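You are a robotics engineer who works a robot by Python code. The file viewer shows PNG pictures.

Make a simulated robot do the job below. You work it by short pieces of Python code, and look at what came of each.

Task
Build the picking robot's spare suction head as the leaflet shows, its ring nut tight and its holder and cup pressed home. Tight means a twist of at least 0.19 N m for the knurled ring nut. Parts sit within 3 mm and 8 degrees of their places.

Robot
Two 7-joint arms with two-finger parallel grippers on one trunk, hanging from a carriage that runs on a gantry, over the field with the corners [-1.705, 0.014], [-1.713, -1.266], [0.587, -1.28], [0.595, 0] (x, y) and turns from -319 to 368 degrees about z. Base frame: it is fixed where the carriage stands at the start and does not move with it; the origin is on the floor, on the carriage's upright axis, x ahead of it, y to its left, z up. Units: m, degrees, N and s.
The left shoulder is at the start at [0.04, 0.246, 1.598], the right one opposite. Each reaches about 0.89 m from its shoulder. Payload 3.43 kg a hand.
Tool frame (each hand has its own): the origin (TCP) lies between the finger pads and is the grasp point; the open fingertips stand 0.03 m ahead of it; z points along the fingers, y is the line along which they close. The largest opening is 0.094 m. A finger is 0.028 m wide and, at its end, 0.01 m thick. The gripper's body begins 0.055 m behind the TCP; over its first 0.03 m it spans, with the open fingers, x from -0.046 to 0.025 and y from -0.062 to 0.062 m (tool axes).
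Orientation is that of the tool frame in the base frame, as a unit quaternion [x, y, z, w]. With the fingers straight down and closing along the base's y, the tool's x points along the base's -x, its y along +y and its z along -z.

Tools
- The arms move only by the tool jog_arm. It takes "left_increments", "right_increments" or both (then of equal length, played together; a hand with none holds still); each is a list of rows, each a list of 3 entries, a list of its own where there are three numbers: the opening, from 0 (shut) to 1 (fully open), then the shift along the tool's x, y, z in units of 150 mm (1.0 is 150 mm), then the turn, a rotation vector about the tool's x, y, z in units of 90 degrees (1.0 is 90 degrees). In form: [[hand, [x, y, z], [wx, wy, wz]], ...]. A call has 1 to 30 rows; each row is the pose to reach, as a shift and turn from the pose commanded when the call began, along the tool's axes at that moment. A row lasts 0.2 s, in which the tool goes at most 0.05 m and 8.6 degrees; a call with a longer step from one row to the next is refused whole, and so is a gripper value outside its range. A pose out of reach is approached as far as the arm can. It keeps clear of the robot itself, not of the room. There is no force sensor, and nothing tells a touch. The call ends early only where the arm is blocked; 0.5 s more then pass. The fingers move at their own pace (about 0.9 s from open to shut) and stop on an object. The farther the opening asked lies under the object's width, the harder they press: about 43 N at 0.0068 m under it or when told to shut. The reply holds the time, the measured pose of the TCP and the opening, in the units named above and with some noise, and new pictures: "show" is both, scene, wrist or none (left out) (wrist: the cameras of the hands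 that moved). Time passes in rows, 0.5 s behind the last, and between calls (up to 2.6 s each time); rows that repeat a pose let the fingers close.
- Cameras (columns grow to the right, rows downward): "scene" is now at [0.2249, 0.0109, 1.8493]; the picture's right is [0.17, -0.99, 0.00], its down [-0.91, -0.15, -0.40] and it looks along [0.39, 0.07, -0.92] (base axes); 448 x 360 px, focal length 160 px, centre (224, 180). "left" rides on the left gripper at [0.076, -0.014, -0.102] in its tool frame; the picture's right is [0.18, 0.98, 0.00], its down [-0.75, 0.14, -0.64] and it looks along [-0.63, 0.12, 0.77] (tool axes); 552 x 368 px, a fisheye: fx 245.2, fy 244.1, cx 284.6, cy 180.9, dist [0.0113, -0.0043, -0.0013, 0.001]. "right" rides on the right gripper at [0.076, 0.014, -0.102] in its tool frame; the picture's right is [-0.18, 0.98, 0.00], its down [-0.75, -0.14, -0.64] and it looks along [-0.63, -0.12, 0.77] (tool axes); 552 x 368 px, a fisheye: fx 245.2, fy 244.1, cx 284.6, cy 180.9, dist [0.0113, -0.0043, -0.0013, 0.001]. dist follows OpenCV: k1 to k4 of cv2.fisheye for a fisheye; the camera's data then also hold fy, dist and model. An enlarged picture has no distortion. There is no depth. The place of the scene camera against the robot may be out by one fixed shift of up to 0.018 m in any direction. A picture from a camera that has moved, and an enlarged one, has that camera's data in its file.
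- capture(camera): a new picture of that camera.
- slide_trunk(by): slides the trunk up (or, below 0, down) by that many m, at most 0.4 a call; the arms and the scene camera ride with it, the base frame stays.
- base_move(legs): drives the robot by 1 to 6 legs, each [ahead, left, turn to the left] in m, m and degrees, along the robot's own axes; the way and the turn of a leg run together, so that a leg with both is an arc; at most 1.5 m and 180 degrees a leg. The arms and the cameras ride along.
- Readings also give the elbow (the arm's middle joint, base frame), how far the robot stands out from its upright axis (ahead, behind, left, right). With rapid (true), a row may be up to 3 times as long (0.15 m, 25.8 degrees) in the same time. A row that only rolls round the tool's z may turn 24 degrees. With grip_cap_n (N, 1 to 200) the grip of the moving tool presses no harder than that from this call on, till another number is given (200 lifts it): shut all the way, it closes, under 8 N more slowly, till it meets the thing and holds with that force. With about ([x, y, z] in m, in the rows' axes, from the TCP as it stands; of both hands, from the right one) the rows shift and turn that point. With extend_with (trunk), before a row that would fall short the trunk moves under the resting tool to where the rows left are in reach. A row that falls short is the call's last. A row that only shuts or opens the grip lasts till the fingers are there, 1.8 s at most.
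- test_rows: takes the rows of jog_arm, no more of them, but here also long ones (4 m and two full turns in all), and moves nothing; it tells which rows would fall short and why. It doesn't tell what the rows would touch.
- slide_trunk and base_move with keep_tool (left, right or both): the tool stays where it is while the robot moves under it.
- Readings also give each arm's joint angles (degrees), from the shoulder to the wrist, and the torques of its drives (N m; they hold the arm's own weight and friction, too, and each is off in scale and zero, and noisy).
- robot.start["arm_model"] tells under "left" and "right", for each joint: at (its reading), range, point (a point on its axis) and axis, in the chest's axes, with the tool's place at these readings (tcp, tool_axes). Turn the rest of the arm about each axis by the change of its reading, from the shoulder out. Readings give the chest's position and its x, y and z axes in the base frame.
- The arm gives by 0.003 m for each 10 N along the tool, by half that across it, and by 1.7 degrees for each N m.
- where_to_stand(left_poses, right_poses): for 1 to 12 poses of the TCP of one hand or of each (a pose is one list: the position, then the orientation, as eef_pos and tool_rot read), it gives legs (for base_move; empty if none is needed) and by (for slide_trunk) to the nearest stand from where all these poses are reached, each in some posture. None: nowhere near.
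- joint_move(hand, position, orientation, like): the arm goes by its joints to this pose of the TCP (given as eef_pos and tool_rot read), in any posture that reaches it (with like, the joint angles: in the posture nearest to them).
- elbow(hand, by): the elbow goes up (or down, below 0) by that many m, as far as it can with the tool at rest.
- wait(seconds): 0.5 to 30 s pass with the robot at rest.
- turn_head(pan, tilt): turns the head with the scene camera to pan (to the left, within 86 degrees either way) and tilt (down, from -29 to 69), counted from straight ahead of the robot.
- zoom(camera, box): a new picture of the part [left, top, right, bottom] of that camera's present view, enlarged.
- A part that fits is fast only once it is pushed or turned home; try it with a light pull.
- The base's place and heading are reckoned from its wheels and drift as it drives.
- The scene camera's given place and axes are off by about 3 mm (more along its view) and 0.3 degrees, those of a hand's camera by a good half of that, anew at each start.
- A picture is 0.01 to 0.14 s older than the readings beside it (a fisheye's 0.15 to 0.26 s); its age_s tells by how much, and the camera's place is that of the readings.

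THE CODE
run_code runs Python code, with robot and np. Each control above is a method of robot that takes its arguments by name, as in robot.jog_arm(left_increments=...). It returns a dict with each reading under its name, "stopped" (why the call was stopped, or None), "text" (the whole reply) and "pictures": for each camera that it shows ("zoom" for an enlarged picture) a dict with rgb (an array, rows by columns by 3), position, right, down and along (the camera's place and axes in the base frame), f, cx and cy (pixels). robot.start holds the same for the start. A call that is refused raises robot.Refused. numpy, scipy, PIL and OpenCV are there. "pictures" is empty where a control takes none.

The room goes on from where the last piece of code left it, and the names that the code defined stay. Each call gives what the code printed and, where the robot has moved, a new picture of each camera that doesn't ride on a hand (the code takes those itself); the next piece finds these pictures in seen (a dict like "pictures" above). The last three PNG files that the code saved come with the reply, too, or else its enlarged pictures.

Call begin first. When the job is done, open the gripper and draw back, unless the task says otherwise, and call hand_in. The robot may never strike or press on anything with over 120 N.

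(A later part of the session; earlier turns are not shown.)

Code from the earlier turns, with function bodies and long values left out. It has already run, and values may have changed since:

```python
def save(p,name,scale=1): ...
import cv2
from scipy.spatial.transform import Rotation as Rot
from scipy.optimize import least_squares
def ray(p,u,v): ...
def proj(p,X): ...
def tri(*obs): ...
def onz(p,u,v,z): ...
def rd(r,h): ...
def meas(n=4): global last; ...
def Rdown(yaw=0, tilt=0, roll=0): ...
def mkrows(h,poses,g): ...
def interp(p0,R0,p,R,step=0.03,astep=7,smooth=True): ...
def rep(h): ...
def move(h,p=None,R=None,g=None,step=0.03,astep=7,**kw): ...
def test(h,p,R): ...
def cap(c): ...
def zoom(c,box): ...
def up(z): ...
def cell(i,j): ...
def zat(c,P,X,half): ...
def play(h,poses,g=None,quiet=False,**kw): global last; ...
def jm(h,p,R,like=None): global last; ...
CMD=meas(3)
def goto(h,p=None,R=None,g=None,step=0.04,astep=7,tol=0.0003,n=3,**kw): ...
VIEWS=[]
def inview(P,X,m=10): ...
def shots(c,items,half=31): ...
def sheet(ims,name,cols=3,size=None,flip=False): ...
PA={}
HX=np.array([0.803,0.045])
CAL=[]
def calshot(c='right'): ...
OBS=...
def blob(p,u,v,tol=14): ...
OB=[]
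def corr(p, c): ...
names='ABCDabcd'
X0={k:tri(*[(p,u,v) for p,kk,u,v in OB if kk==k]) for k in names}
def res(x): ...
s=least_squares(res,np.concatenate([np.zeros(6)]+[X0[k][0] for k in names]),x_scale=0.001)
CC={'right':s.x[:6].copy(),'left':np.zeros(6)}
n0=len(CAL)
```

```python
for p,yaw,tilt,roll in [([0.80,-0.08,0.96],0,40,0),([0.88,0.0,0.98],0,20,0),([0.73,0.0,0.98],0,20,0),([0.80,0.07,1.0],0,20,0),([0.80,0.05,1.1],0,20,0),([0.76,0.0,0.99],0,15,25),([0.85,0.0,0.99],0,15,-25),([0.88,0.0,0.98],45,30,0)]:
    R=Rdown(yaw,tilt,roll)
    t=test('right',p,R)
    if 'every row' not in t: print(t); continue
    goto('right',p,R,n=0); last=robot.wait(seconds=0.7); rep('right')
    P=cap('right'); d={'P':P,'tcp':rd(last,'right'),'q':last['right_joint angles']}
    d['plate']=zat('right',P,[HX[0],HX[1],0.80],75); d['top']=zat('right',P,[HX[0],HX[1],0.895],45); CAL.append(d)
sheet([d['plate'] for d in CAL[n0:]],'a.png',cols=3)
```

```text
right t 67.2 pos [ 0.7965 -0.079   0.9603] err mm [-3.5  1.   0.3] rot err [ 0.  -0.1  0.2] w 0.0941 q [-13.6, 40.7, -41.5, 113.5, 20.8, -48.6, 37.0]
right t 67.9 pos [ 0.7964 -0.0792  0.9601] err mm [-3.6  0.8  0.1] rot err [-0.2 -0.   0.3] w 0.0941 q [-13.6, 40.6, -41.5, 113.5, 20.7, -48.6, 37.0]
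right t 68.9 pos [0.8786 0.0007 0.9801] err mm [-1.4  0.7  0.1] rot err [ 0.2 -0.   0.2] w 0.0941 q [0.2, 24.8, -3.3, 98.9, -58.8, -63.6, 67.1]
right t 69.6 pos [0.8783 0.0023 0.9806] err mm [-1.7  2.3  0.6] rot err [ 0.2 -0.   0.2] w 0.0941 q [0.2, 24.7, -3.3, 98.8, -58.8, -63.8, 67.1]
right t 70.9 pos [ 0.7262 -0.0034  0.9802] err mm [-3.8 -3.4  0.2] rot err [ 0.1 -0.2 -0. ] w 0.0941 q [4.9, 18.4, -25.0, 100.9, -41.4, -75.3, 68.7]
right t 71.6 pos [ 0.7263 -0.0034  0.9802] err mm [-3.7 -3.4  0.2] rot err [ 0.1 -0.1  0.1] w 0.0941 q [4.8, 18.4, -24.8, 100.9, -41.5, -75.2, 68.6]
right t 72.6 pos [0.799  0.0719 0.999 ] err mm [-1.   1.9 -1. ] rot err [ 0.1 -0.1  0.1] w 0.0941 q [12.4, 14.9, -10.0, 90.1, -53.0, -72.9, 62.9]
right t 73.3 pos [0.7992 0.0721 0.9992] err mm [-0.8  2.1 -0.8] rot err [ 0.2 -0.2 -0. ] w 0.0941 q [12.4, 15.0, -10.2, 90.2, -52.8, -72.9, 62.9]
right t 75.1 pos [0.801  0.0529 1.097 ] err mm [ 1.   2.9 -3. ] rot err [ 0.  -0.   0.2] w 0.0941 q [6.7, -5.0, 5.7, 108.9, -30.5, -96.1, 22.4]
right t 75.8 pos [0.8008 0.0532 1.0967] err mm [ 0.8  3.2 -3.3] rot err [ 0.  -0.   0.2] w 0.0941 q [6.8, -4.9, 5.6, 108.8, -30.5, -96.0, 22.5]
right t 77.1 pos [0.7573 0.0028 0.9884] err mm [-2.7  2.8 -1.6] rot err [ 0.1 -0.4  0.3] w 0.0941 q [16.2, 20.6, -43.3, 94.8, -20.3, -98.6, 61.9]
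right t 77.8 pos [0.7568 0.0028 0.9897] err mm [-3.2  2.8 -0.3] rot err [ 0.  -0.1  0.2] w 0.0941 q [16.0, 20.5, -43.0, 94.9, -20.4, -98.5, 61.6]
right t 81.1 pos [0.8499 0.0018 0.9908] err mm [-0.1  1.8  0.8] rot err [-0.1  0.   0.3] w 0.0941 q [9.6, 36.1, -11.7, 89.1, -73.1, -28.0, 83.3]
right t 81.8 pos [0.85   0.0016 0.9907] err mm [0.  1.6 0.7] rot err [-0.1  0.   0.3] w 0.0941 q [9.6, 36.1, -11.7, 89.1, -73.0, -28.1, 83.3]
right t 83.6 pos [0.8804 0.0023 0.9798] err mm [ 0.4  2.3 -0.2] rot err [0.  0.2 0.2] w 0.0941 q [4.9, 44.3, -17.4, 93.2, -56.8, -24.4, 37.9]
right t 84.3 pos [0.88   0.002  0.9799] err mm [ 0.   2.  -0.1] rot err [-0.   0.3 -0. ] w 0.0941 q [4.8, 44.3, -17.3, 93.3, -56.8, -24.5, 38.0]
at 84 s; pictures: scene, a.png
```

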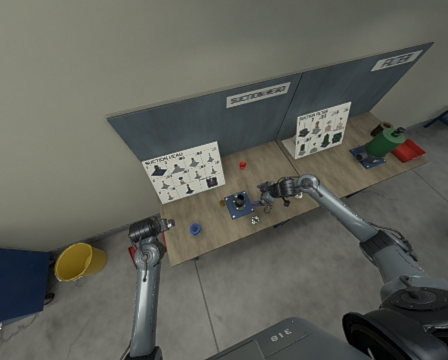

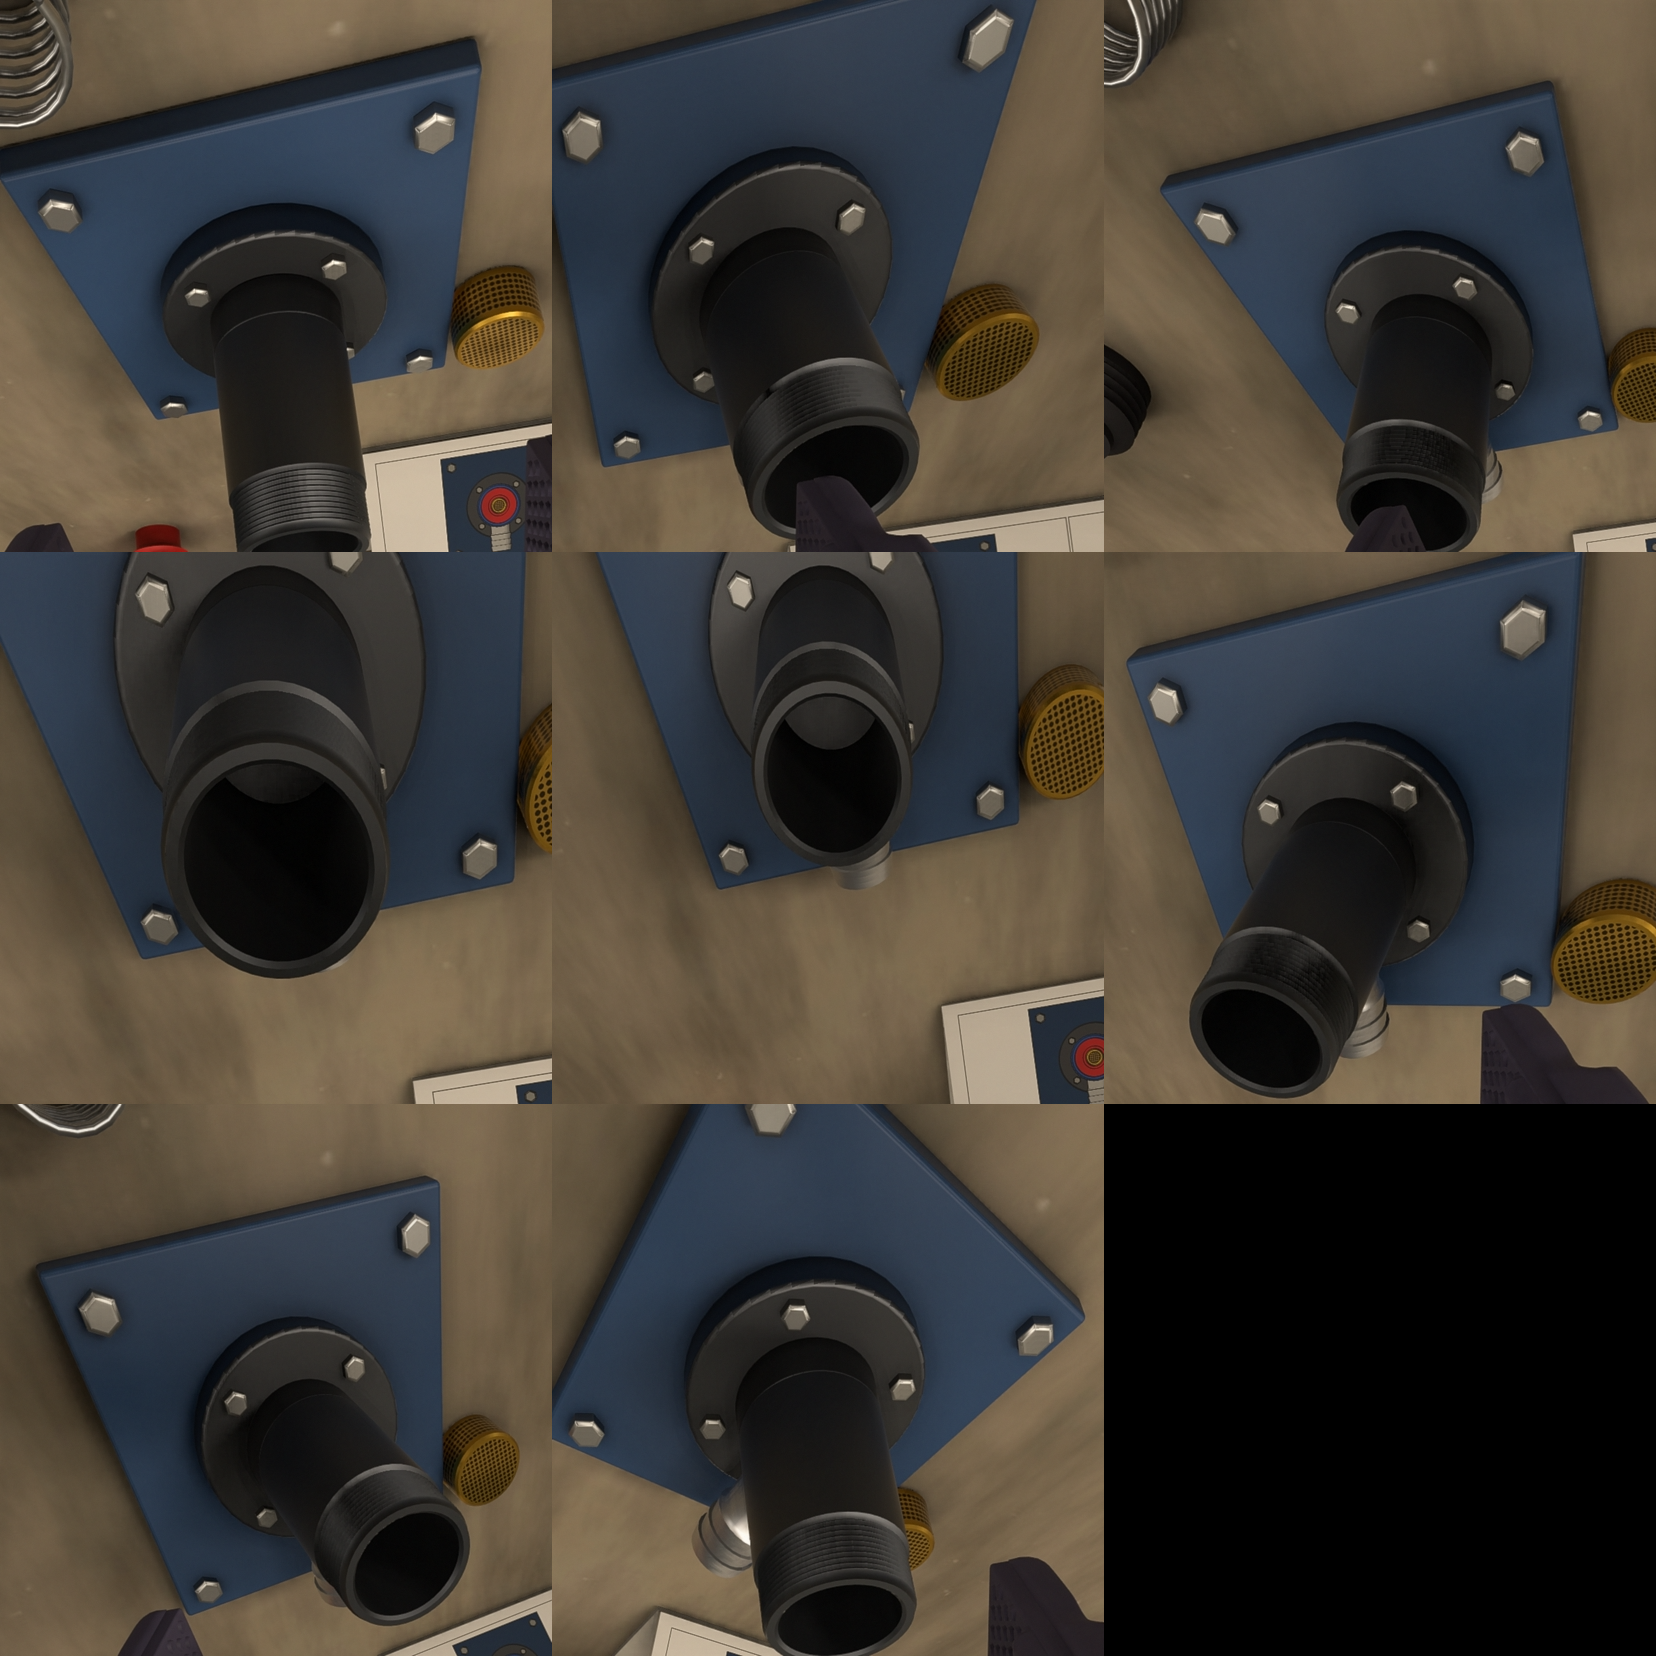

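```python
OBS2=[dict(A=(60,215),B=(436,133),C=(419,364),D=(174,411),a=(197,298),b=(335,270)),
dict(A=(31,136),B=(437,40),D=(75,448),a=(150,251),b=(300,220),d=(150,382)),
dict(A=(112,227),B=(422,154),C=(486,420),a=(244,313),b=(362,288),c=(401,392)),
dict(a=(155,49),C=(480,308),D=(159,375)),
dict(a=(188,39),C=(438,251),D=(182,309)),
dict(A=(61,152),B=(420,79),C=(412,437),a=(164,260),b=(301,245),c=(314,379)),
dict(A=(100,211),B=(416,133),D=(208,488),a=(236,300),b=(355,264),d=(266,415)),
dict(B=(484,235),D=(34,330),a=(244,213),b=(351,286),d=(161,325))]
for d,o in zip(CAL[n0:],OBS2):
    for k,(u,v) in o.items():
        b=blob(d['plate'],u,v)
        if b and np.hypot(b[0]-u,b[1]-v)<3.0: OB.append((d['plate'],k,b[0],b[1]))
        else: print('bad',k,u,v,b); OB.append((d['plate'],k,u+.5,v+.5))
s=least_squares(res,s.x,x_scale=0.001,loss='soft_l1')
print('cam',s.x[:3]*1000,np.degrees(s.x[3:6]),'rms',np.sqrt(np.mean(s.fun[:-6]**2))); print(s.x[6:].reshape(-1,3)); 
f=s.fun[:-6].reshape(-1,2)
for i,d in enumerate(CAL):
    m=[j for j,o in enumerate(OB) if o[0] is d['plate']]; print(i,np.round(f[m].mean(0),1),np.round(f[m].std(0),1),round(d['plate']['f']))
```

```text
bad A 60 215 (np.float64(61.56309751434034), np.float64(219.6108986615679), 523)
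bad B 436 133 (np.float64(435.45936139332366), np.float64(137.24600870827285), 689)
bad C 419 364 (np.float64(430.4576330532213), np.float64(399.07364612511674), 8568)
bad A 31 136 (np.float64(31.588575096277278), np.float64(139.71822849807447), 779)
bad C 486 420 (np.float64(487.16331658291455), np.float64(423.07286432160805), 199)
bad B 484 235 (np.float64(484.40588235294115), np.float64(238.81764705882352), 425)
cam [ 0.4375  1.7451 -1.4369] [-0.2758 -0.2171  0.1937] rms 1.6171491052438793
[[ 0.8666 -0.0145  0.7957]
 [ 0.743  -0.0133  0.7959]
 [ 0.7443  0.11    0.7969]
 [ 0.8674  0.109   0.7966]
 [ 0.8312  0.0215  0.8079]
 [ 0.7792  0.0225  0.807 ]
 [ 0.7791  0.0741  0.8068]
 [ 0.8312  0.0735  0.8074]]
0 [-1.2  0.3] [0.5 0.8] 706
1 [1.4 0.8] [1.2 0.5] 706
2 [-0.9 -1.4] [0.4 0.8] 706
3 [0.4 0.6] [0.5 0.5] 704
4 [ 0.3 -1.2] [0.9 0.6] 677
5 [-2.5  1.8] [0.7 0.8] 705
6 [ 0.1 -1.6] [0.6 0.6] 706
7 [ 1.3 -1.5] [0.4 1.1] 698
8 [2.4 1.4] [0.5 1.3] 638
9 [0.5 1.8] [0.8 0.8] 592
10 [ 2.7 -0.4] [0.3 0.3] 701
11 [0.9 0.8] [0.3 0.4] 702
12 [-3.5 -1.7] [1.  0.5] 688
13 [-1.5  0.8] [0.3 0.5] 638
14 [-0.  -0.1] [0.4 0.4] 701
at 84 s; pictures: none, as the robot has not moved
```

```python
from scipy.ndimage import map_coordinates, gaussian_filter1d
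BOLT={k:s.x[6+3*i:9+3*i] for i,k in enumerate(names)}; CC['right']=s.x[:6].copy()
def cp(p,c='right'): return corr(p,CC[c])
def circ(c,r,ang): return np.stack([c[0]+r*np.cos(ang),c[1]+r*np.sin(ang),np.full(len(ang),c[2])],-1)
def samp(p,X):
    uv=proj(p,X.reshape(-1,3))-0.5; im=np.asarray(p['rgb']).astype(np.float32)
    out=np.stack([map_coordinates(im[...,k],[uv[:,1],uv[:,0]],order=1,cval=np.nan) for k in range(3)],-1)
    return out.reshape(X.shape[:-1]+(3,))
def edgepts(p,c,r,dr=0.001,ang=None,sign=0,thr=3):
    if ang is None: ang=np.linspace(0,2*np.pi,90,endpoint=False)
    rs=np.linspace(r-dr*1.4,r+dr*1.4,57); X=np.stack([circ(c,x,ang) for x in rs],1); I=samp(p,X)
    Gd=gaussian_filter1d(I,1.5,axis=1,order=1)
    g=np.linalg.norm(Gd,axis=2) if sign==0 else sign*Gd.mean(2)*1.7
    pts=[]
    for i in range(len(ang)):
        if np.isnan(g[i]).any(): continue
        j=8+np.argmax(g[i,8:-8])
        if g[i,j]<thr*0.1 or g[i,j]<g[i,j-1] or g[i,j]<g[i,j+1]: continue
        dd=0.5*(g[i,j-1]-g[i,j+1])/(g[i,j-1]-2*g[i,j]+g[i,j+1]-1e-9)
        pts.append(proj(p,circ(c,rs[j]+dd*(rs[1]-rs[0]),ang[i:i+1])[0]))
    return np.array(pts).reshape(-1,2)
def rays(p,uv):
    return np.array([ray(p,u,v)[1] for u,v in uv]).reshape(-1,3)
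def fitc(obs,c,r,fixz=False,fixr=False,fs=0.0002):
    # obs: list of (picture, uv points)
    D=[(np.array(p['position']),rays(p,uv)) for p,uv in obs if len(uv)]
    def f(x):
        z=c[2] if fixz else x[2]; rr=r if fixr else x[3]
        return np.concatenate([np.linalg.norm((o+d*((z-o[2])/d[:,2:3]))[:,:2]-x[:2],axis=1)-rr for o,d in D])
    s=least_squares(f,[c[0],c[1],c[2],r],loss='soft_l1',f_scale=fs,x_scale=0.001)
    return np.array([s.x[0],s.x[1],c[2] if fixz else s.x[2]]),(r if fixr else s.x[3]),np.median(np.abs(s.fun))
def draw(p,circles,scale=1):
    im=np.ascontiguousarray(np.asarray(p['rgb']).astype(np.uint8)).copy()
    if scale!=1: im=cv2.resize(im,None,fx=scale,fy=scale,interpolation=cv2.INTER_CUBIC)
    for c,r in circles:
        uv=proj(p,circ(c,r,np.linspace(0,2*np.pi,60,endpoint=False)))*scale-0.5
        for u,v in uv:
            if abs(u)<5000 and abs(v)<5000: cv2.circle(im,(int(u*16),int(v*16)),12,(0,255,0),-1,cv2.LINE_AA,4)
    return im
def pnp(p,obs,w=1.0):
    def f(x): 
        q=corr(p,x); return np.concatenate([proj(q,BOLT[k])-[u,v] for k,u,v in obs]+[x[:3]/0.001*0.6*w,x[3:]/0.003*0.6*w])
    return least_squares(f,np.zeros(6),x_scale=0.001,loss='soft_l1').x
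for d in CAL:
    d['dx']=pnp(cp(d['plate']),[(k,u,v) for p,k,u,v in OB if p is d['plate']]); d['T']=corr(cp(d['top']),d['dx']); d['PL']=corr(cp(d['plate']),d['dx'])
o=[(CAL[0]['T'],np.array([(131,318),(407,310),(270,173),(275,456)])),(CAL[5]['T'],np.array([(171,312),(436,295),(312,204),(298,414)])),(CAL[6]['T'],np.array([(135,320),(395,310),(266,222),(262,421)]))]
c,r_,e=fitc(o,[0.805,0.048,0.89],0.018,fs=0.002); print(c,r_,e)
for it in range(3):
    o=[(d['T'],edgepts(d['T'],c,r_,0.0007,sign=1)) for d in CAL]
    c,r_,e=fitc(o,c,r_); print(c,r_,e)
HC=c.copy()
sheet([draw(CAL[i]['T'],[(c,r_)]) for i in (0,2,5,6,7,13)],'a.png')
```

```text
[0.8055 0.048  0.902 ] 0.02192587225987141 0.00017837417988200363
[0.8053 0.0479 0.9022] 0.02186345357685945 0.0002248539309807722
[0.8052 0.048  0.9022] 0.02184794429225525 0.00020784077827947986
[0.8052 0.048  0.9023] 0.02184219351751734 0.00020605935264050856
at 84 s; pictures: a.png
```

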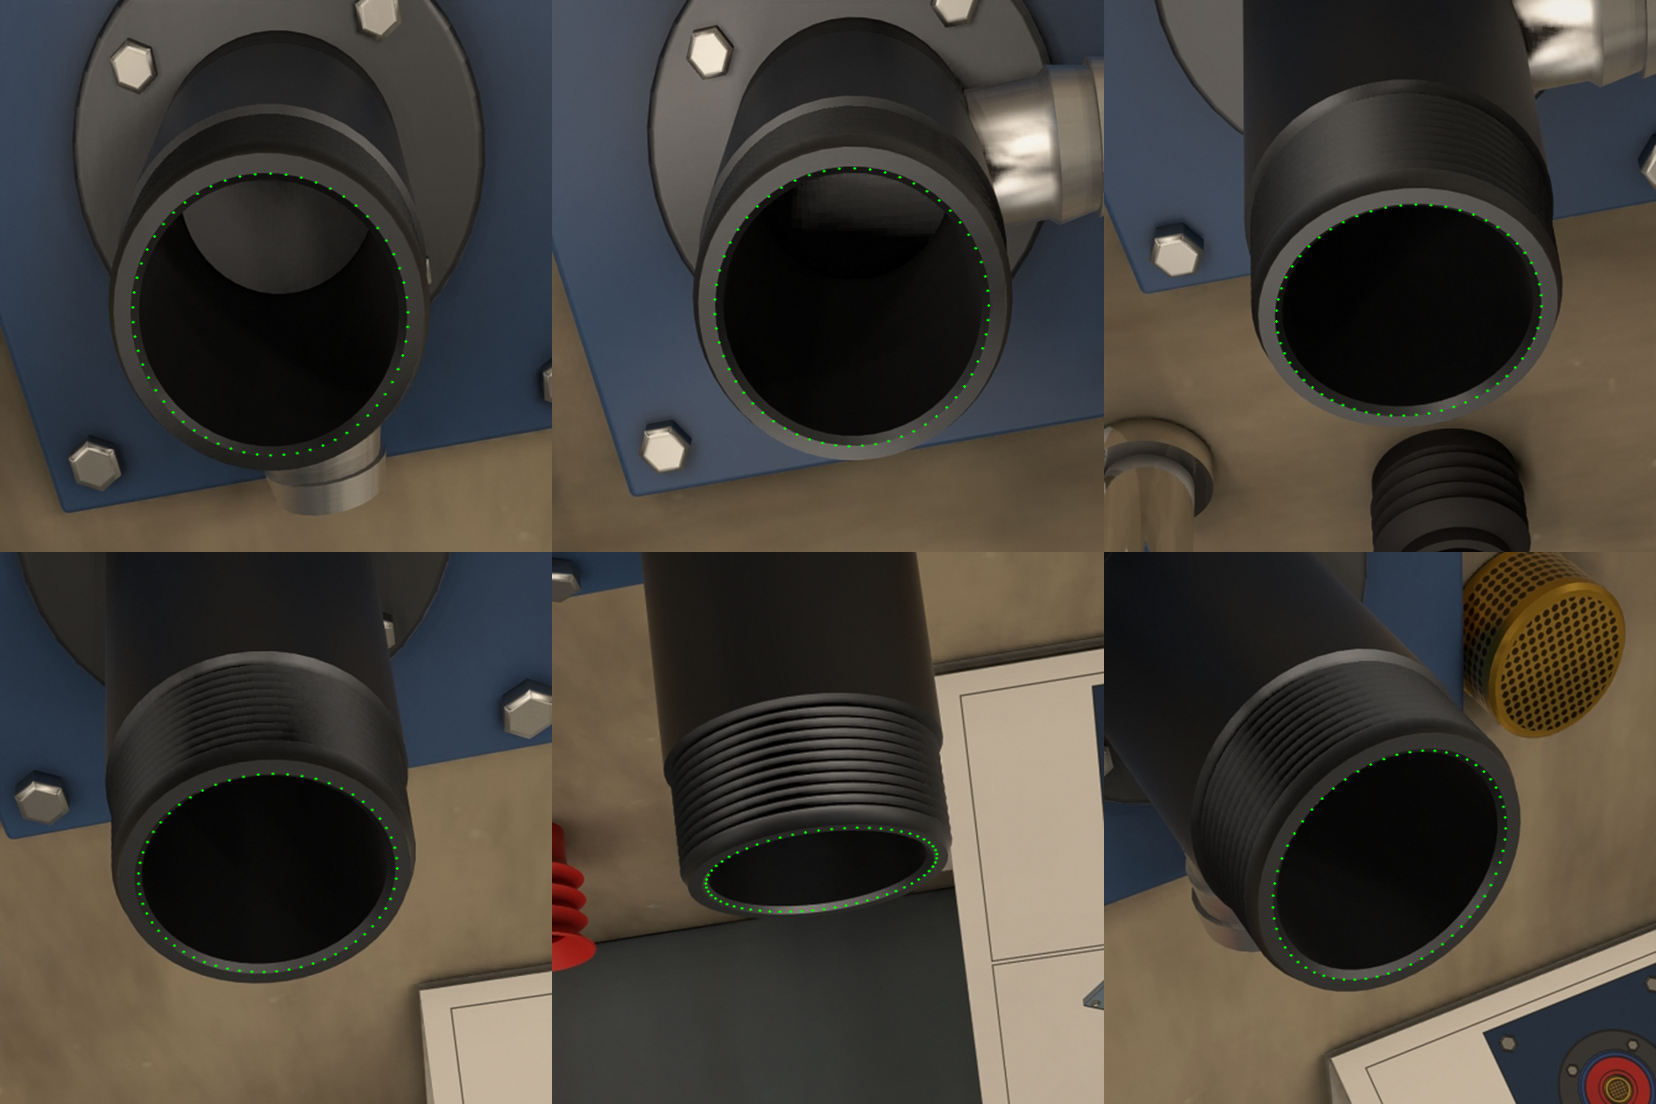

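```python
PA['filter']=np.array([0.712,0.097,0.795]); PA['house']=HC.copy()
def look(p,R,items,half=31,c='right',path=None):
    global last
    t=test(c,p,R)
    if 'every row' not in t: print(t); return None
    goto(c,p,R,n=0); last=robot.wait(seconds=0.6)
    return shots(c,{k:PA[k] for k in items},half)
goto('right',[0.90,-0.15,0.99],Rdown(0,35),n=0)
d1=look([0.89,-0.16,0.93],Rdown(0,55),['spring','plunger','boot','cup','filter'],half=dict(spring=45,plunger=60,boot=31,cup=31,filter=31))
d2=look([1.12,-0.13,0.93],Rdown(0,55),['bush','holder','boot'],half=31)
sheet([d1[k] for k in ['spring','plunger','boot','cup','filter'] if k in d1]+[d2[k] for k in ['bush','holder','boot'] if k in d2],'a.png',flip=True)
sheet([d1['P'],d2['P']],'b.png')
```

```text
right t 86.1 pos [ 0.8995 -0.1463  0.9901] err mm [-0.5  3.7  0.1] rot err [-0.2 -0.2  0.3] w 0.0941 q [-41.7, 39.6, -3.3, 124.0, -8.0, -43.7, 43.7]
right t 87.2 pos [ 0.8901 -0.1586  0.9289] err mm [ 0.1  1.4 -1.1] rot err [-0.2  0.   0.5] w 0.0941 q [-42.7, 29.3, -12.8, 107.6, 15.6, -9.8, 23.9]
right t 89.6 pos [ 1.1191 -0.1293  0.9285] err mm [-0.9  0.7 -1.5] rot err [-0.2  0.1  0.4] w 0.0941 q [-39.4, 47.0, 2.5, 85.9, -0.2, 7.9, 46.2]
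at 90 s; pictures: scene, a.png, b.png
```

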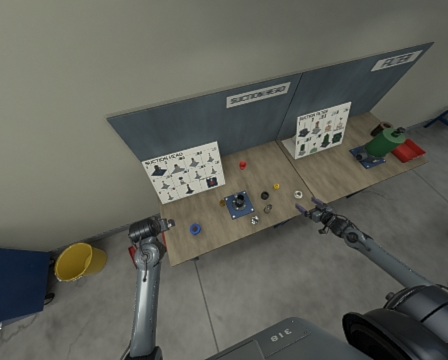

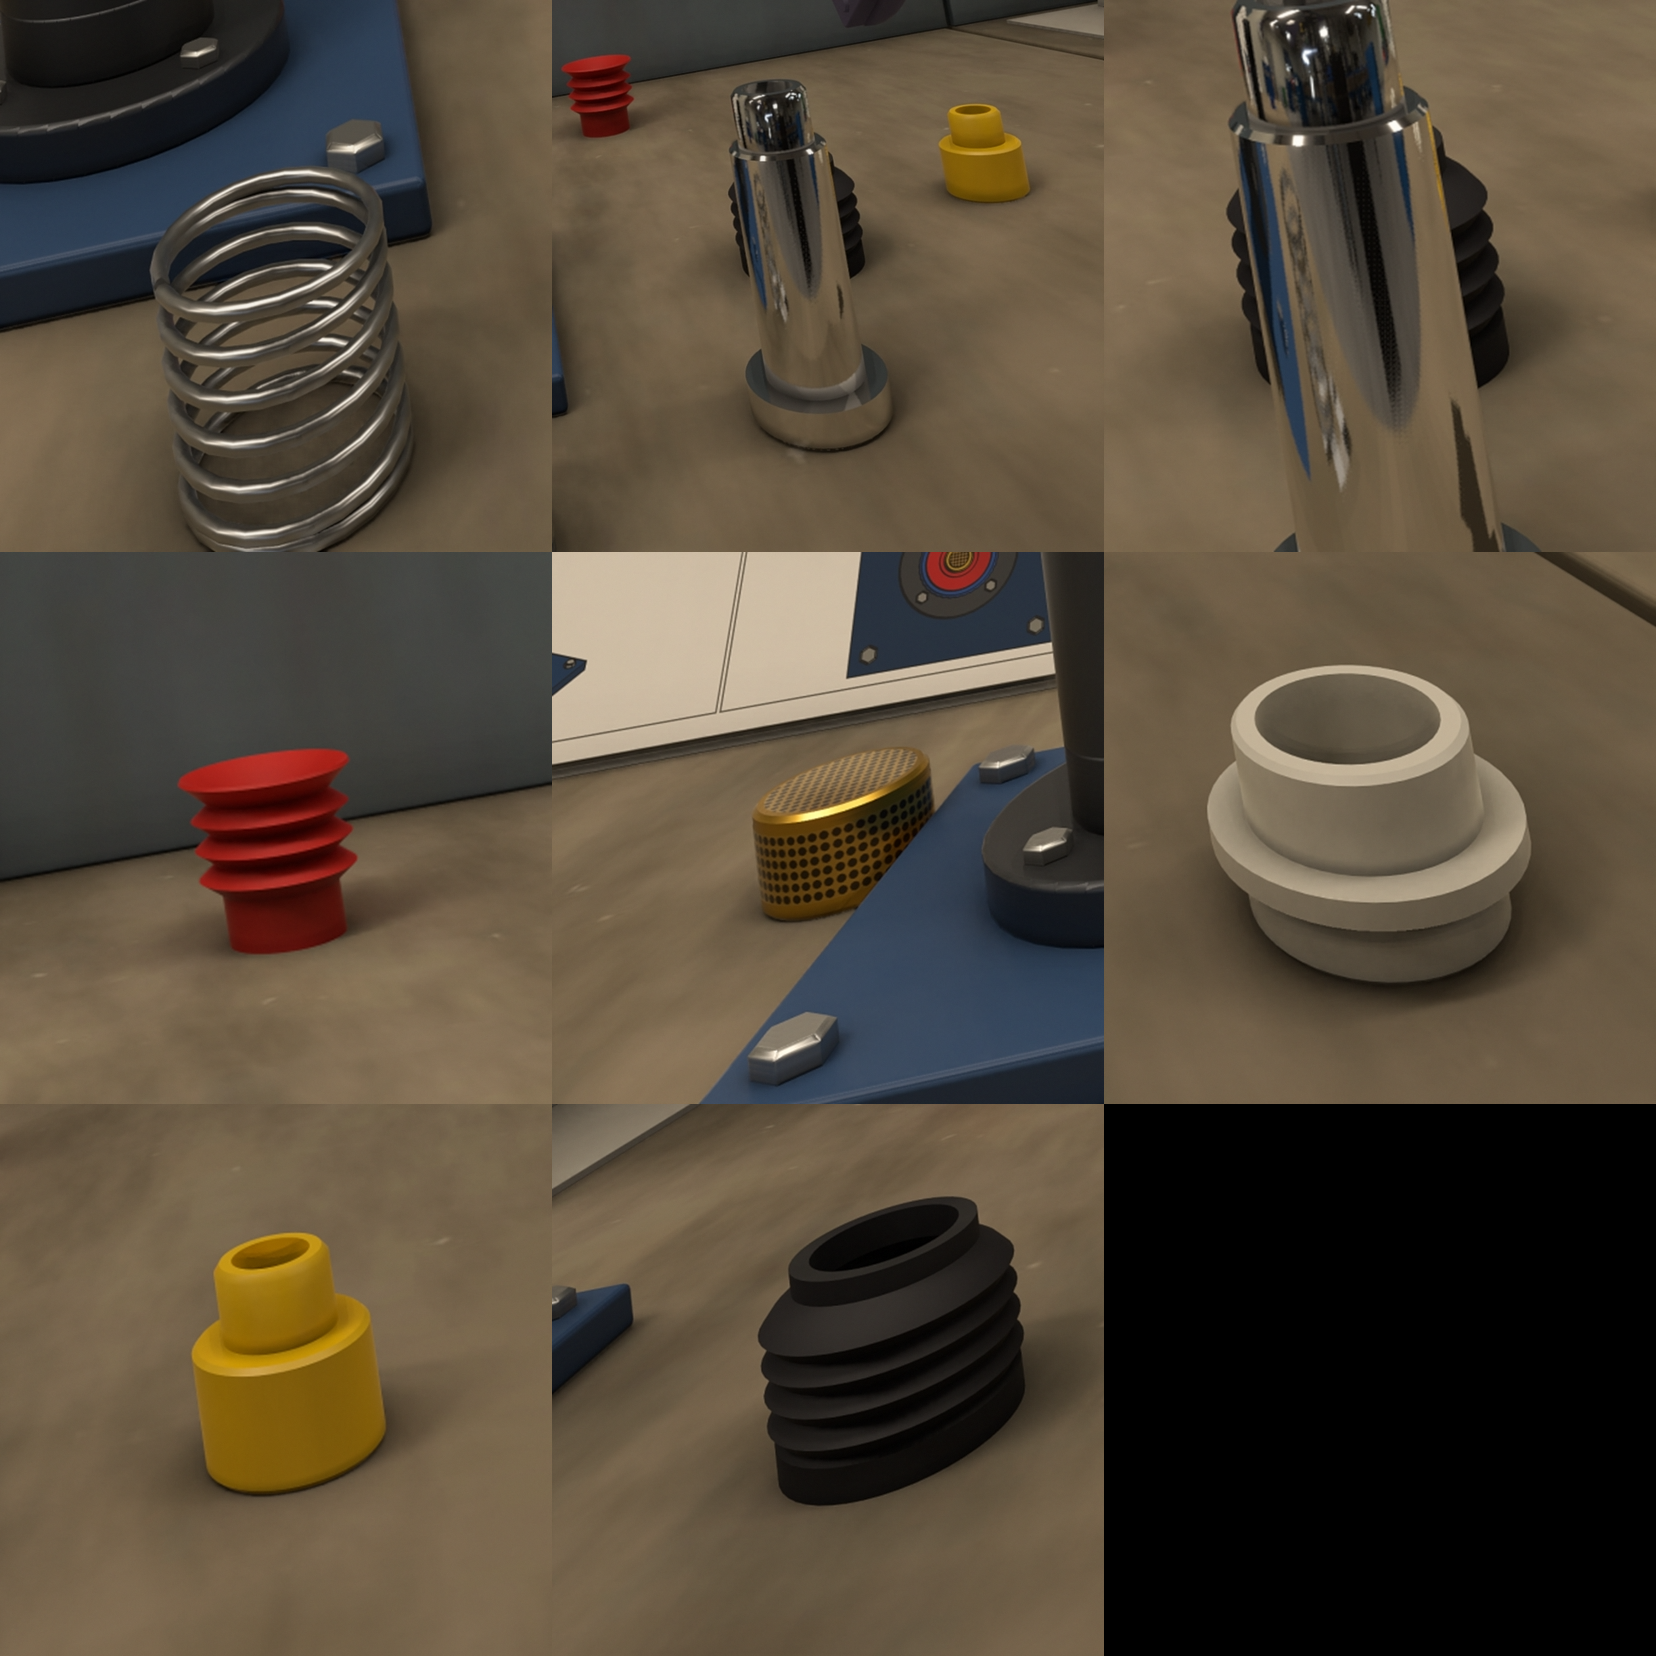

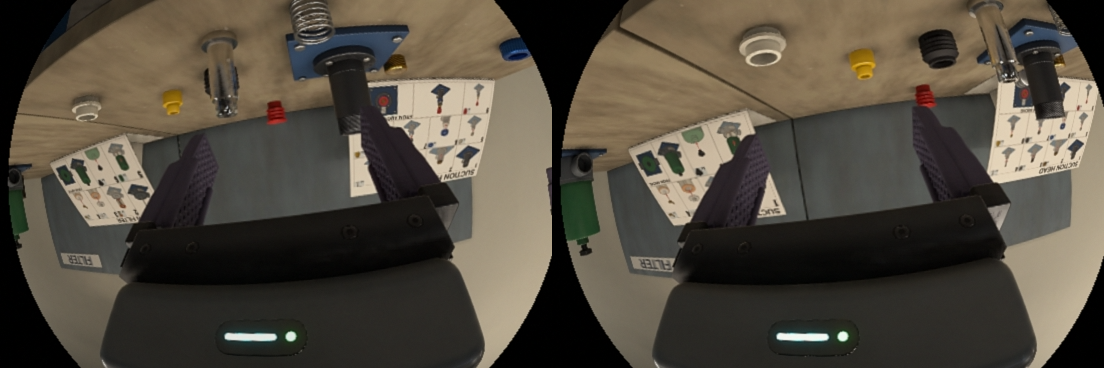

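```python
goto('right',[1.12,-0.10,0.98],Rdown(0,25),n=0)
d3=look([1.14,0.0,0.93],Rdown(0,0),['bush','holder'],half=31)
goto('right',[1.05,0.03,0.96],Rdown(0,0),n=0)
d4=look([1.0,0.04,0.95],Rdown(0,0),['holder','boot','plunger'],half=31)
d5=look([0.90,-0.04,0.96],Rdown(0,0),['spring','boot','plunger'],half=45)
sheet([d3[k] for k in ['bush','holder'] if k in d3]+[d4[k] for k in ['holder','boot','plunger'] if k in d4]+[d5[k] for k in ['spring','boot','plunger'] if k in d5],'a.png')
```

```text
right t 91.7 pos [ 1.1204 -0.0979  0.9782] err mm [ 0.4  2.1 -1.8] rot err [-0.1 -0.3  0. ] w 0.0941 q [-31.5, 66.4, 3.0, 95.6, -35.1, -17.2, 72.2]
right t 93.0 pos [1.1415 0.0001 0.9282] err mm [ 1.5  0.1 -1.8] rot err [-0.2  0.   0.1] w 0.0941 q [33.8, 44.0, -24.7, 37.2, -67.5, -35.0, 52.2]
right t 94.6 pos [1.0485 0.0318 0.9581] err mm [-1.5  1.8 -1.9] rot err [ 0.1 -0.4  0.2] w 0.0941 q [32.2, 40.4, -23.2, 53.1, -76.5, -43.1, 70.8]
right t 95.4 pos [1.001  0.0419 0.9477] err mm [ 1.   1.9 -2.3] rot err [ 0.1 -0.2  0.2] w 0.0941 q [32.3, 36.3, -24.7, 55.0, -76.3, -46.0, 75.1]
right t 97.2 pos [ 0.8991 -0.0383  0.9592] err mm [-0.9  1.7 -0.8] rot err [ 0.2 -0.3  0. ] w 0.0941 q [25.2, 43.5, -39.8, 86.6, -81.7, -40.8, 108.6]
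at 98 s; pictures: scene, a.png
```

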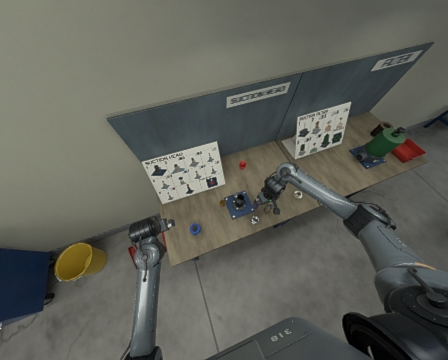

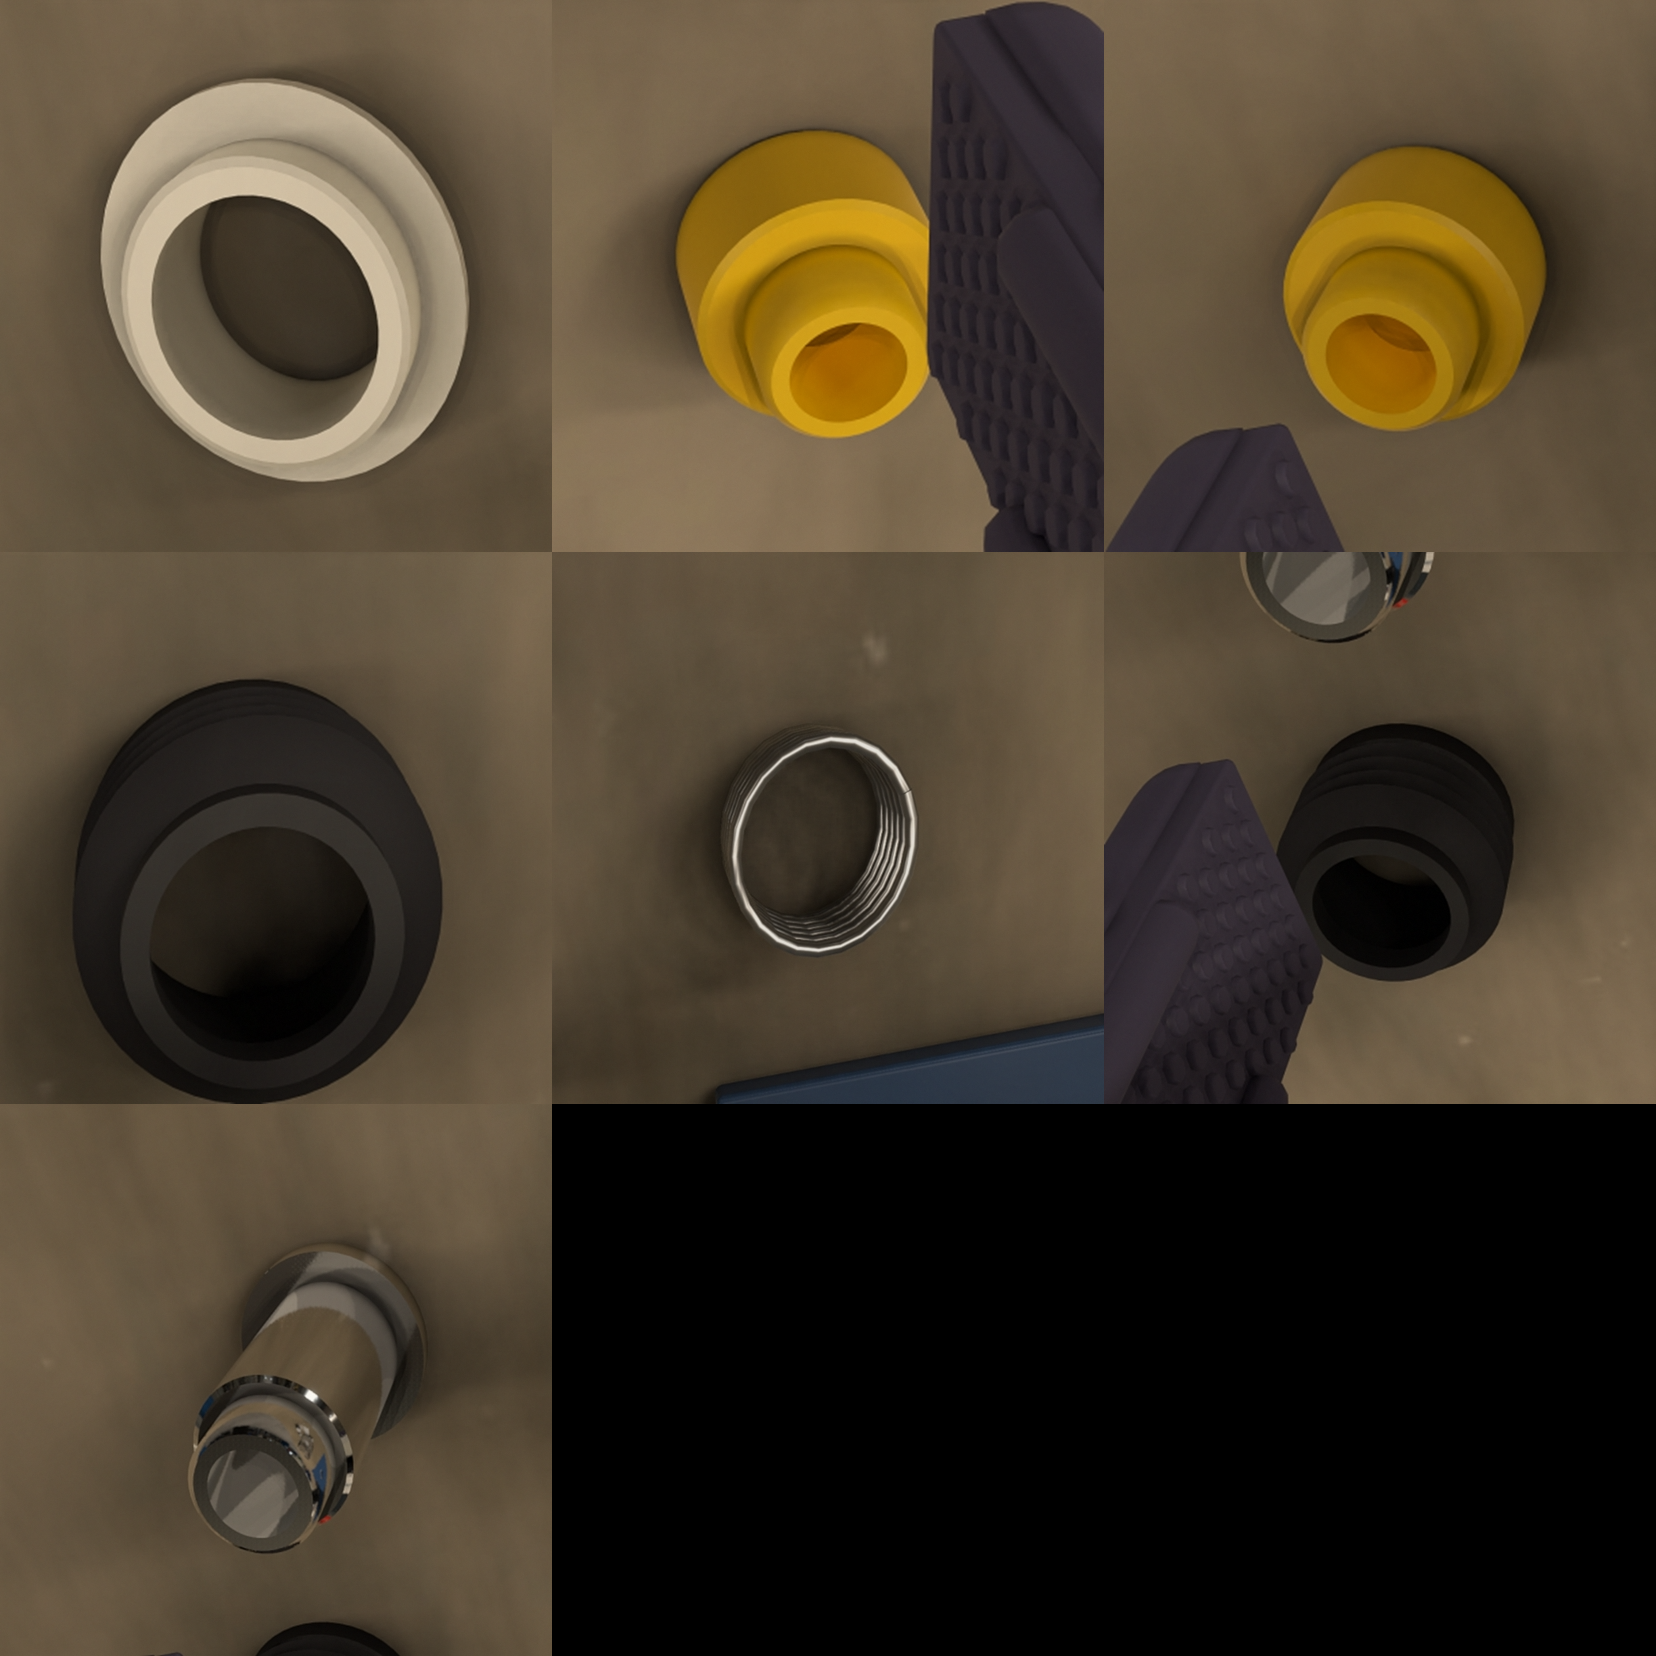

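```python
def fl(p,pts):
    H,W=p['rgb'].shape[:2]; return np.array([(W-u,H-v) for u,v in pts],float)
A=lambda x:np.array(x,float)
d0=VIEWS[0]
M={'bush':[(cp(d3['bush']),A([(152,298),(248,195),(379,335),(285,440)])),(cp(d2['bush']),fl(d2['bush'],[(151,166),(336,168),(241,122),(246,212)]))],
'holder':[(cp(d3['holder']),A([(238,382),(355,362),(308,322),(286,422)])),(cp(d4['holder']),A([(222,355),(333,372),(268,314),(286,414)])),(cp(d2['holder']),fl(d2['holder'],[(231,155),(310,142),(275,134),(265,164)]))],
'boot':[(cp(d4['boot']),A([(149,396),(375,386),(268,275),(258,509)])),(cp(d5['boot']),A([(208,351),(347,366),(268,304),(288,415)])),(cp(d2['boot']),fl(d2['boot'],[(257,157),(406,110),(328,112),(338,152)]))],
'plunger':[(cp(d5['plunger']),A([(207,381),(299,396),(245,346),(262,433)])),(cp(d0['plunger']),A([(205,370),(283,385),(238,342),(251,419)])),(cp(d1['plunger']),fl(d1['plunger'],[(196,90),(238,85)]))],
'spring':[(cp(d5['spring']),A([(183,306),(361,273),(280,188),(265,398)])),(cp(d0['spring']),A([(198,275),(369,285),(282,177),(285,387)])),(cp(d1['spring']),fl(d1['spring'],[(160,275),(378,212),(270,177),(260,308)]))],
'filter':[(CAL[8]['PL'],A([(481-552+552-0,0)])[:0]),(CAL[13]['T'],A([(401,158),(512,82),(478,49),(435,179)])),(CAL[4]['PL'],A([(25,67),(90,138),(55,196)])),(cp(d1['filter']),fl(d1['filter'],[(210,255),(370,202),(290,210),(292,247)]))]}
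TOP={}
for k,o in M.items():
    c0=tri(*[(p,*uv.mean(0)) for p,uv in o if len(uv)])[0]
    c,r_,e=fitc(o,c0,0.012,fs=0.001); TOP[k]=(c,r_); print(k,c,round(r_,4),round(e,5))
def elev(p,ax,z0,z1,hw=0.035,sc=None,grid=True,marks=()):
    # picture resampled on the upright plane through the axis ax, facing the camera
    o=np.array(p['position']); n=np.array([ax[0]-o[0],ax[1]-o[1],0]); n/=np.linalg.norm(n); e=np.array([n[1],-n[0],0])
    sc=sc or 540/max(z1-z0,2*hw)
    s=np.arange(-hw,hw,1/sc)+0.5/sc; zz=np.arange(z1,z0,-1/sc)-0.5/sc
    X=np.array([ax[0],ax[1],0])+s[None,:,None]*e+zz[:,None,None]*np.array([0,0,1.])
    im=np.nan_to_num(samp(p,X)).clip(0,255); im=(255*(im/255)**0.75).astype(np.uint8).copy()
    if grid:
        for z in np.arange(np.ceil(z0*200)/200,z1,0.005):
            y=int(round((z1-z)*sc)); big=round(z*1000)%10==0
            cv2.line(im,(0,y),(14 if big else 7,y),(0,255,255),1); cv2.line(im,(im.shape[1]-(14 if big else 7),y),(im.shape[1],y),(0,255,255),1)
            if big: cv2.putText(im,'%d'%round(z*1000),(16,y+4),0,0.4,(0,255,255),1,cv2.LINE_AA)
            for x in np.arange(-0.03,0.0301,0.005):
                if abs(x)<hw: cv2.circle(im,(int(round((x+hw)*sc)),y),1,(0,255,0) if abs(x)>1e-6 else (255,0,255),-1)
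    return im
sheet([elev(cp(d1['spring']),TOP['spring'][0],0.77,0.85),elev(cp(d1['plunger']),TOP['plunger'][0],0.77,0.9),elev(cp(d2['boot']),TOP['boot'][0],0.77,0.84),elev(cp(d2['bush']),TOP['bush'][0],0.765,0.835),elev(cp(d2['holder']),TOP['holder'][0],0.765,0.835),elev(cp(d1['filter']),TOP['filter'][0],0.765,0.835)],'a.png')
```

```text
bush [ 1.1882 -0.0317  0.8081] 0.0146 0.00012
holder [1.0836 0.0714 0.8158] 0.0076 0.00019
boot [0.9818 0.0393 0.8206] 0.0146 0.00039
plunger [ 0.9525 -0.0503  0.8696] 0.0077 0.00057
spring [ 0.8525 -0.0791  0.8144] 0.0179 0.00058
filter [0.7108 0.0927 0.8042] 0.0171 0.00059
at 98 s; pictures: a.png
```

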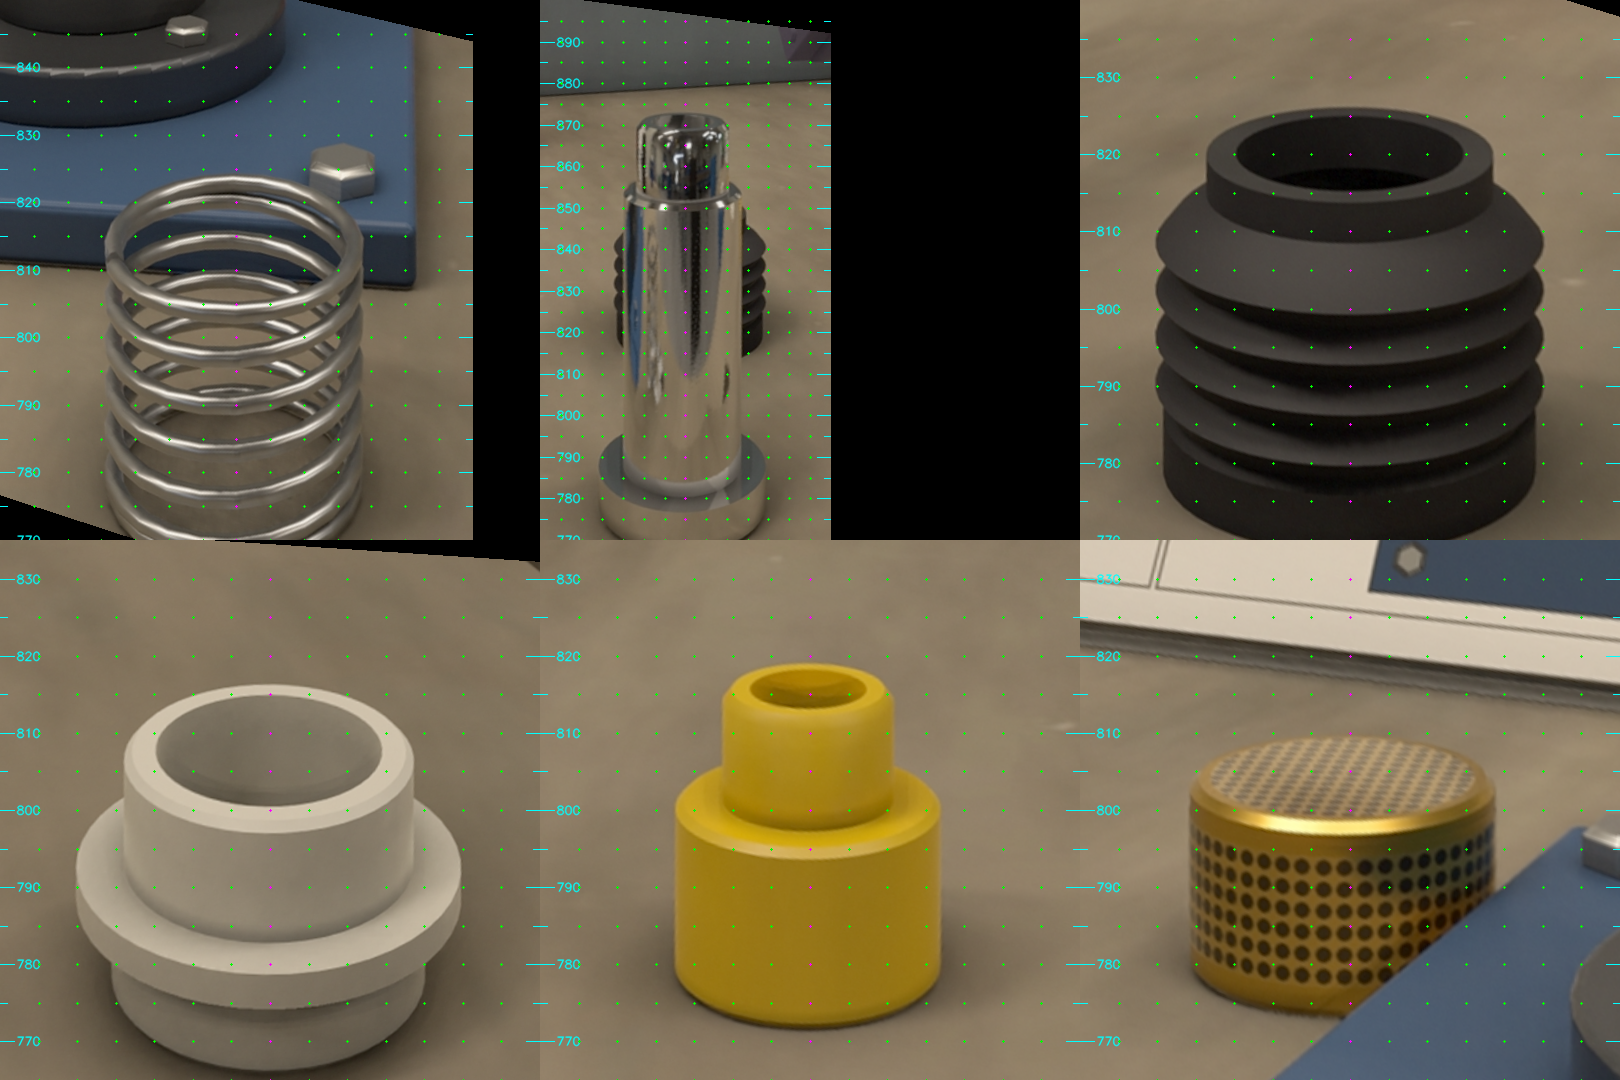

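```python
o=[(CAL[0]['T'],A([(183,218),(230,278),(278,294),(335,275),(369,232)])),(CAL[1]['T'],A([(192,215),(240,270),(285,285),(340,262),(374,215)]))]
print('floor',fitc(o,[0.805,0.048,0.82],0.0207,fixr=True,fs=0.001))
goto('right',[0.88,0.0,1.02],Rdown(0,0),n=0)
goto('right',[0.805,0.048,1.0],Rdown(0,0),n=0)
tgt=A([0.805,0.048,1.0])
for i in range(4):
    CMD['right']=rd(last,'right'); move('right',tgt,Rdown())
for i in range(6):
    tgt=tgt-[0,0,0.005]; move('right',tgt,Rdown())
```

```text
floor (array([0.8052, 0.0476, 0.82  ]), 0.0207, np.float64(0.0002955726736057606))
right t 98.6 pos [0.8799 0.0019 1.0194] err mm [-0.1  1.9 -0.6] rot err [ 0.1 -0.2  0.2] w 0.0941 q [45.6, 46.0, -59.7, 87.8, -84.1, -29.0, 121.0]
right t 99.8 pos [0.805  0.0484 0.999 ] err mm [ 0.   0.4 -1. ] rot err [ 0.1 -0.2  0.2] w 0.0941 q [60.6, 34.1, -81.8, 76.1, -75.2, -21.1, 126.3]
right t 100.3 pos [0.8051 0.0479 1.0015] err mm [ 0.1 -0.1  1.5] rot err [ 0.  -0.2  0.2] w 0.0941 q [60.7, 34.2, -81.7, 76.3, -75.3, -21.2, 126.3]
right t 100.9 pos [0.8051 0.0492 0.9993] err mm [ 0.1  1.2 -0.7] rot err [-0.2  0.3 -0.3] w 0.0941 q [60.4, 34.2, -81.4, 75.8, -75.0, -20.7, 126.2]
right t 101.4 pos [0.8043 0.0483 0.9987] err mm [-0.7  0.3 -1.3] rot err [-0.2  0.3  0.2] w 0.0941 q [60.4, 34.3, -81.5, 76.1, -75.0, -20.8, 125.9]
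right t 102.0 pos [0.8053 0.0472 1.0002] err mm [ 0.3 -0.8  0.2] rot err [ 0.1 -0.2  0.2] w 0.0941 q [60.5, 34.3, -81.7, 76.7, -75.3, -21.5, 126.6]
right t 102.7 pos [0.8044 0.0472 0.9945] err mm [-0.6 -0.8 -0.5] rot err [ 0.1 -0.2  0.2] w 0.0941 q [60.1, 34.1, -81.8, 76.0, -74.6, -21.7, 126.0]
right t 103.2 pos [0.8053 0.0467 0.9906] err mm [ 0.3 -1.3  0.6] rot err [ 0.2 -0.3  0.2] w 0.0941 q [59.8, 33.8, -82.0, 75.3, -74.0, -21.7, 125.4]
right t 103.8 pos [0.8052 0.0471 0.9843] err mm [ 0.2 -0.9 -0.7] rot err [ 0.1 -0.2 -0. ] w 0.0941 q [59.4, 33.5, -82.2, 74.5, -73.3, -21.8, 124.8]
right t 104.5 pos [0.8045 0.0475 0.9797] err mm [-0.5 -0.5 -0.3] rot err [ 0.1 -0.2  0. ] w 0.0941 q [59.1, 33.2, -82.3, 73.6, -72.7, -21.8, 124.2]
right t 105.1 pos [0.8053 0.0479 0.9752] err mm [ 0.3 -0.1  0.2] rot err [ 0.  -0.2  0.2] w 0.0941 q [58.8, 32.9, -82.5, 73.0, -72.1, -21.9, 123.6]
right t 105.7 pos [0.8056 0.0462 0.9706] err mm [ 0.6 -1.8  0.6] rot err [ 0.1 -0.2  0.1] w 0.0941 q [58.4, 32.7, -82.6, 72.6, -71.5, -22.0, 123.3]
at 106 s; pictures: scene
```

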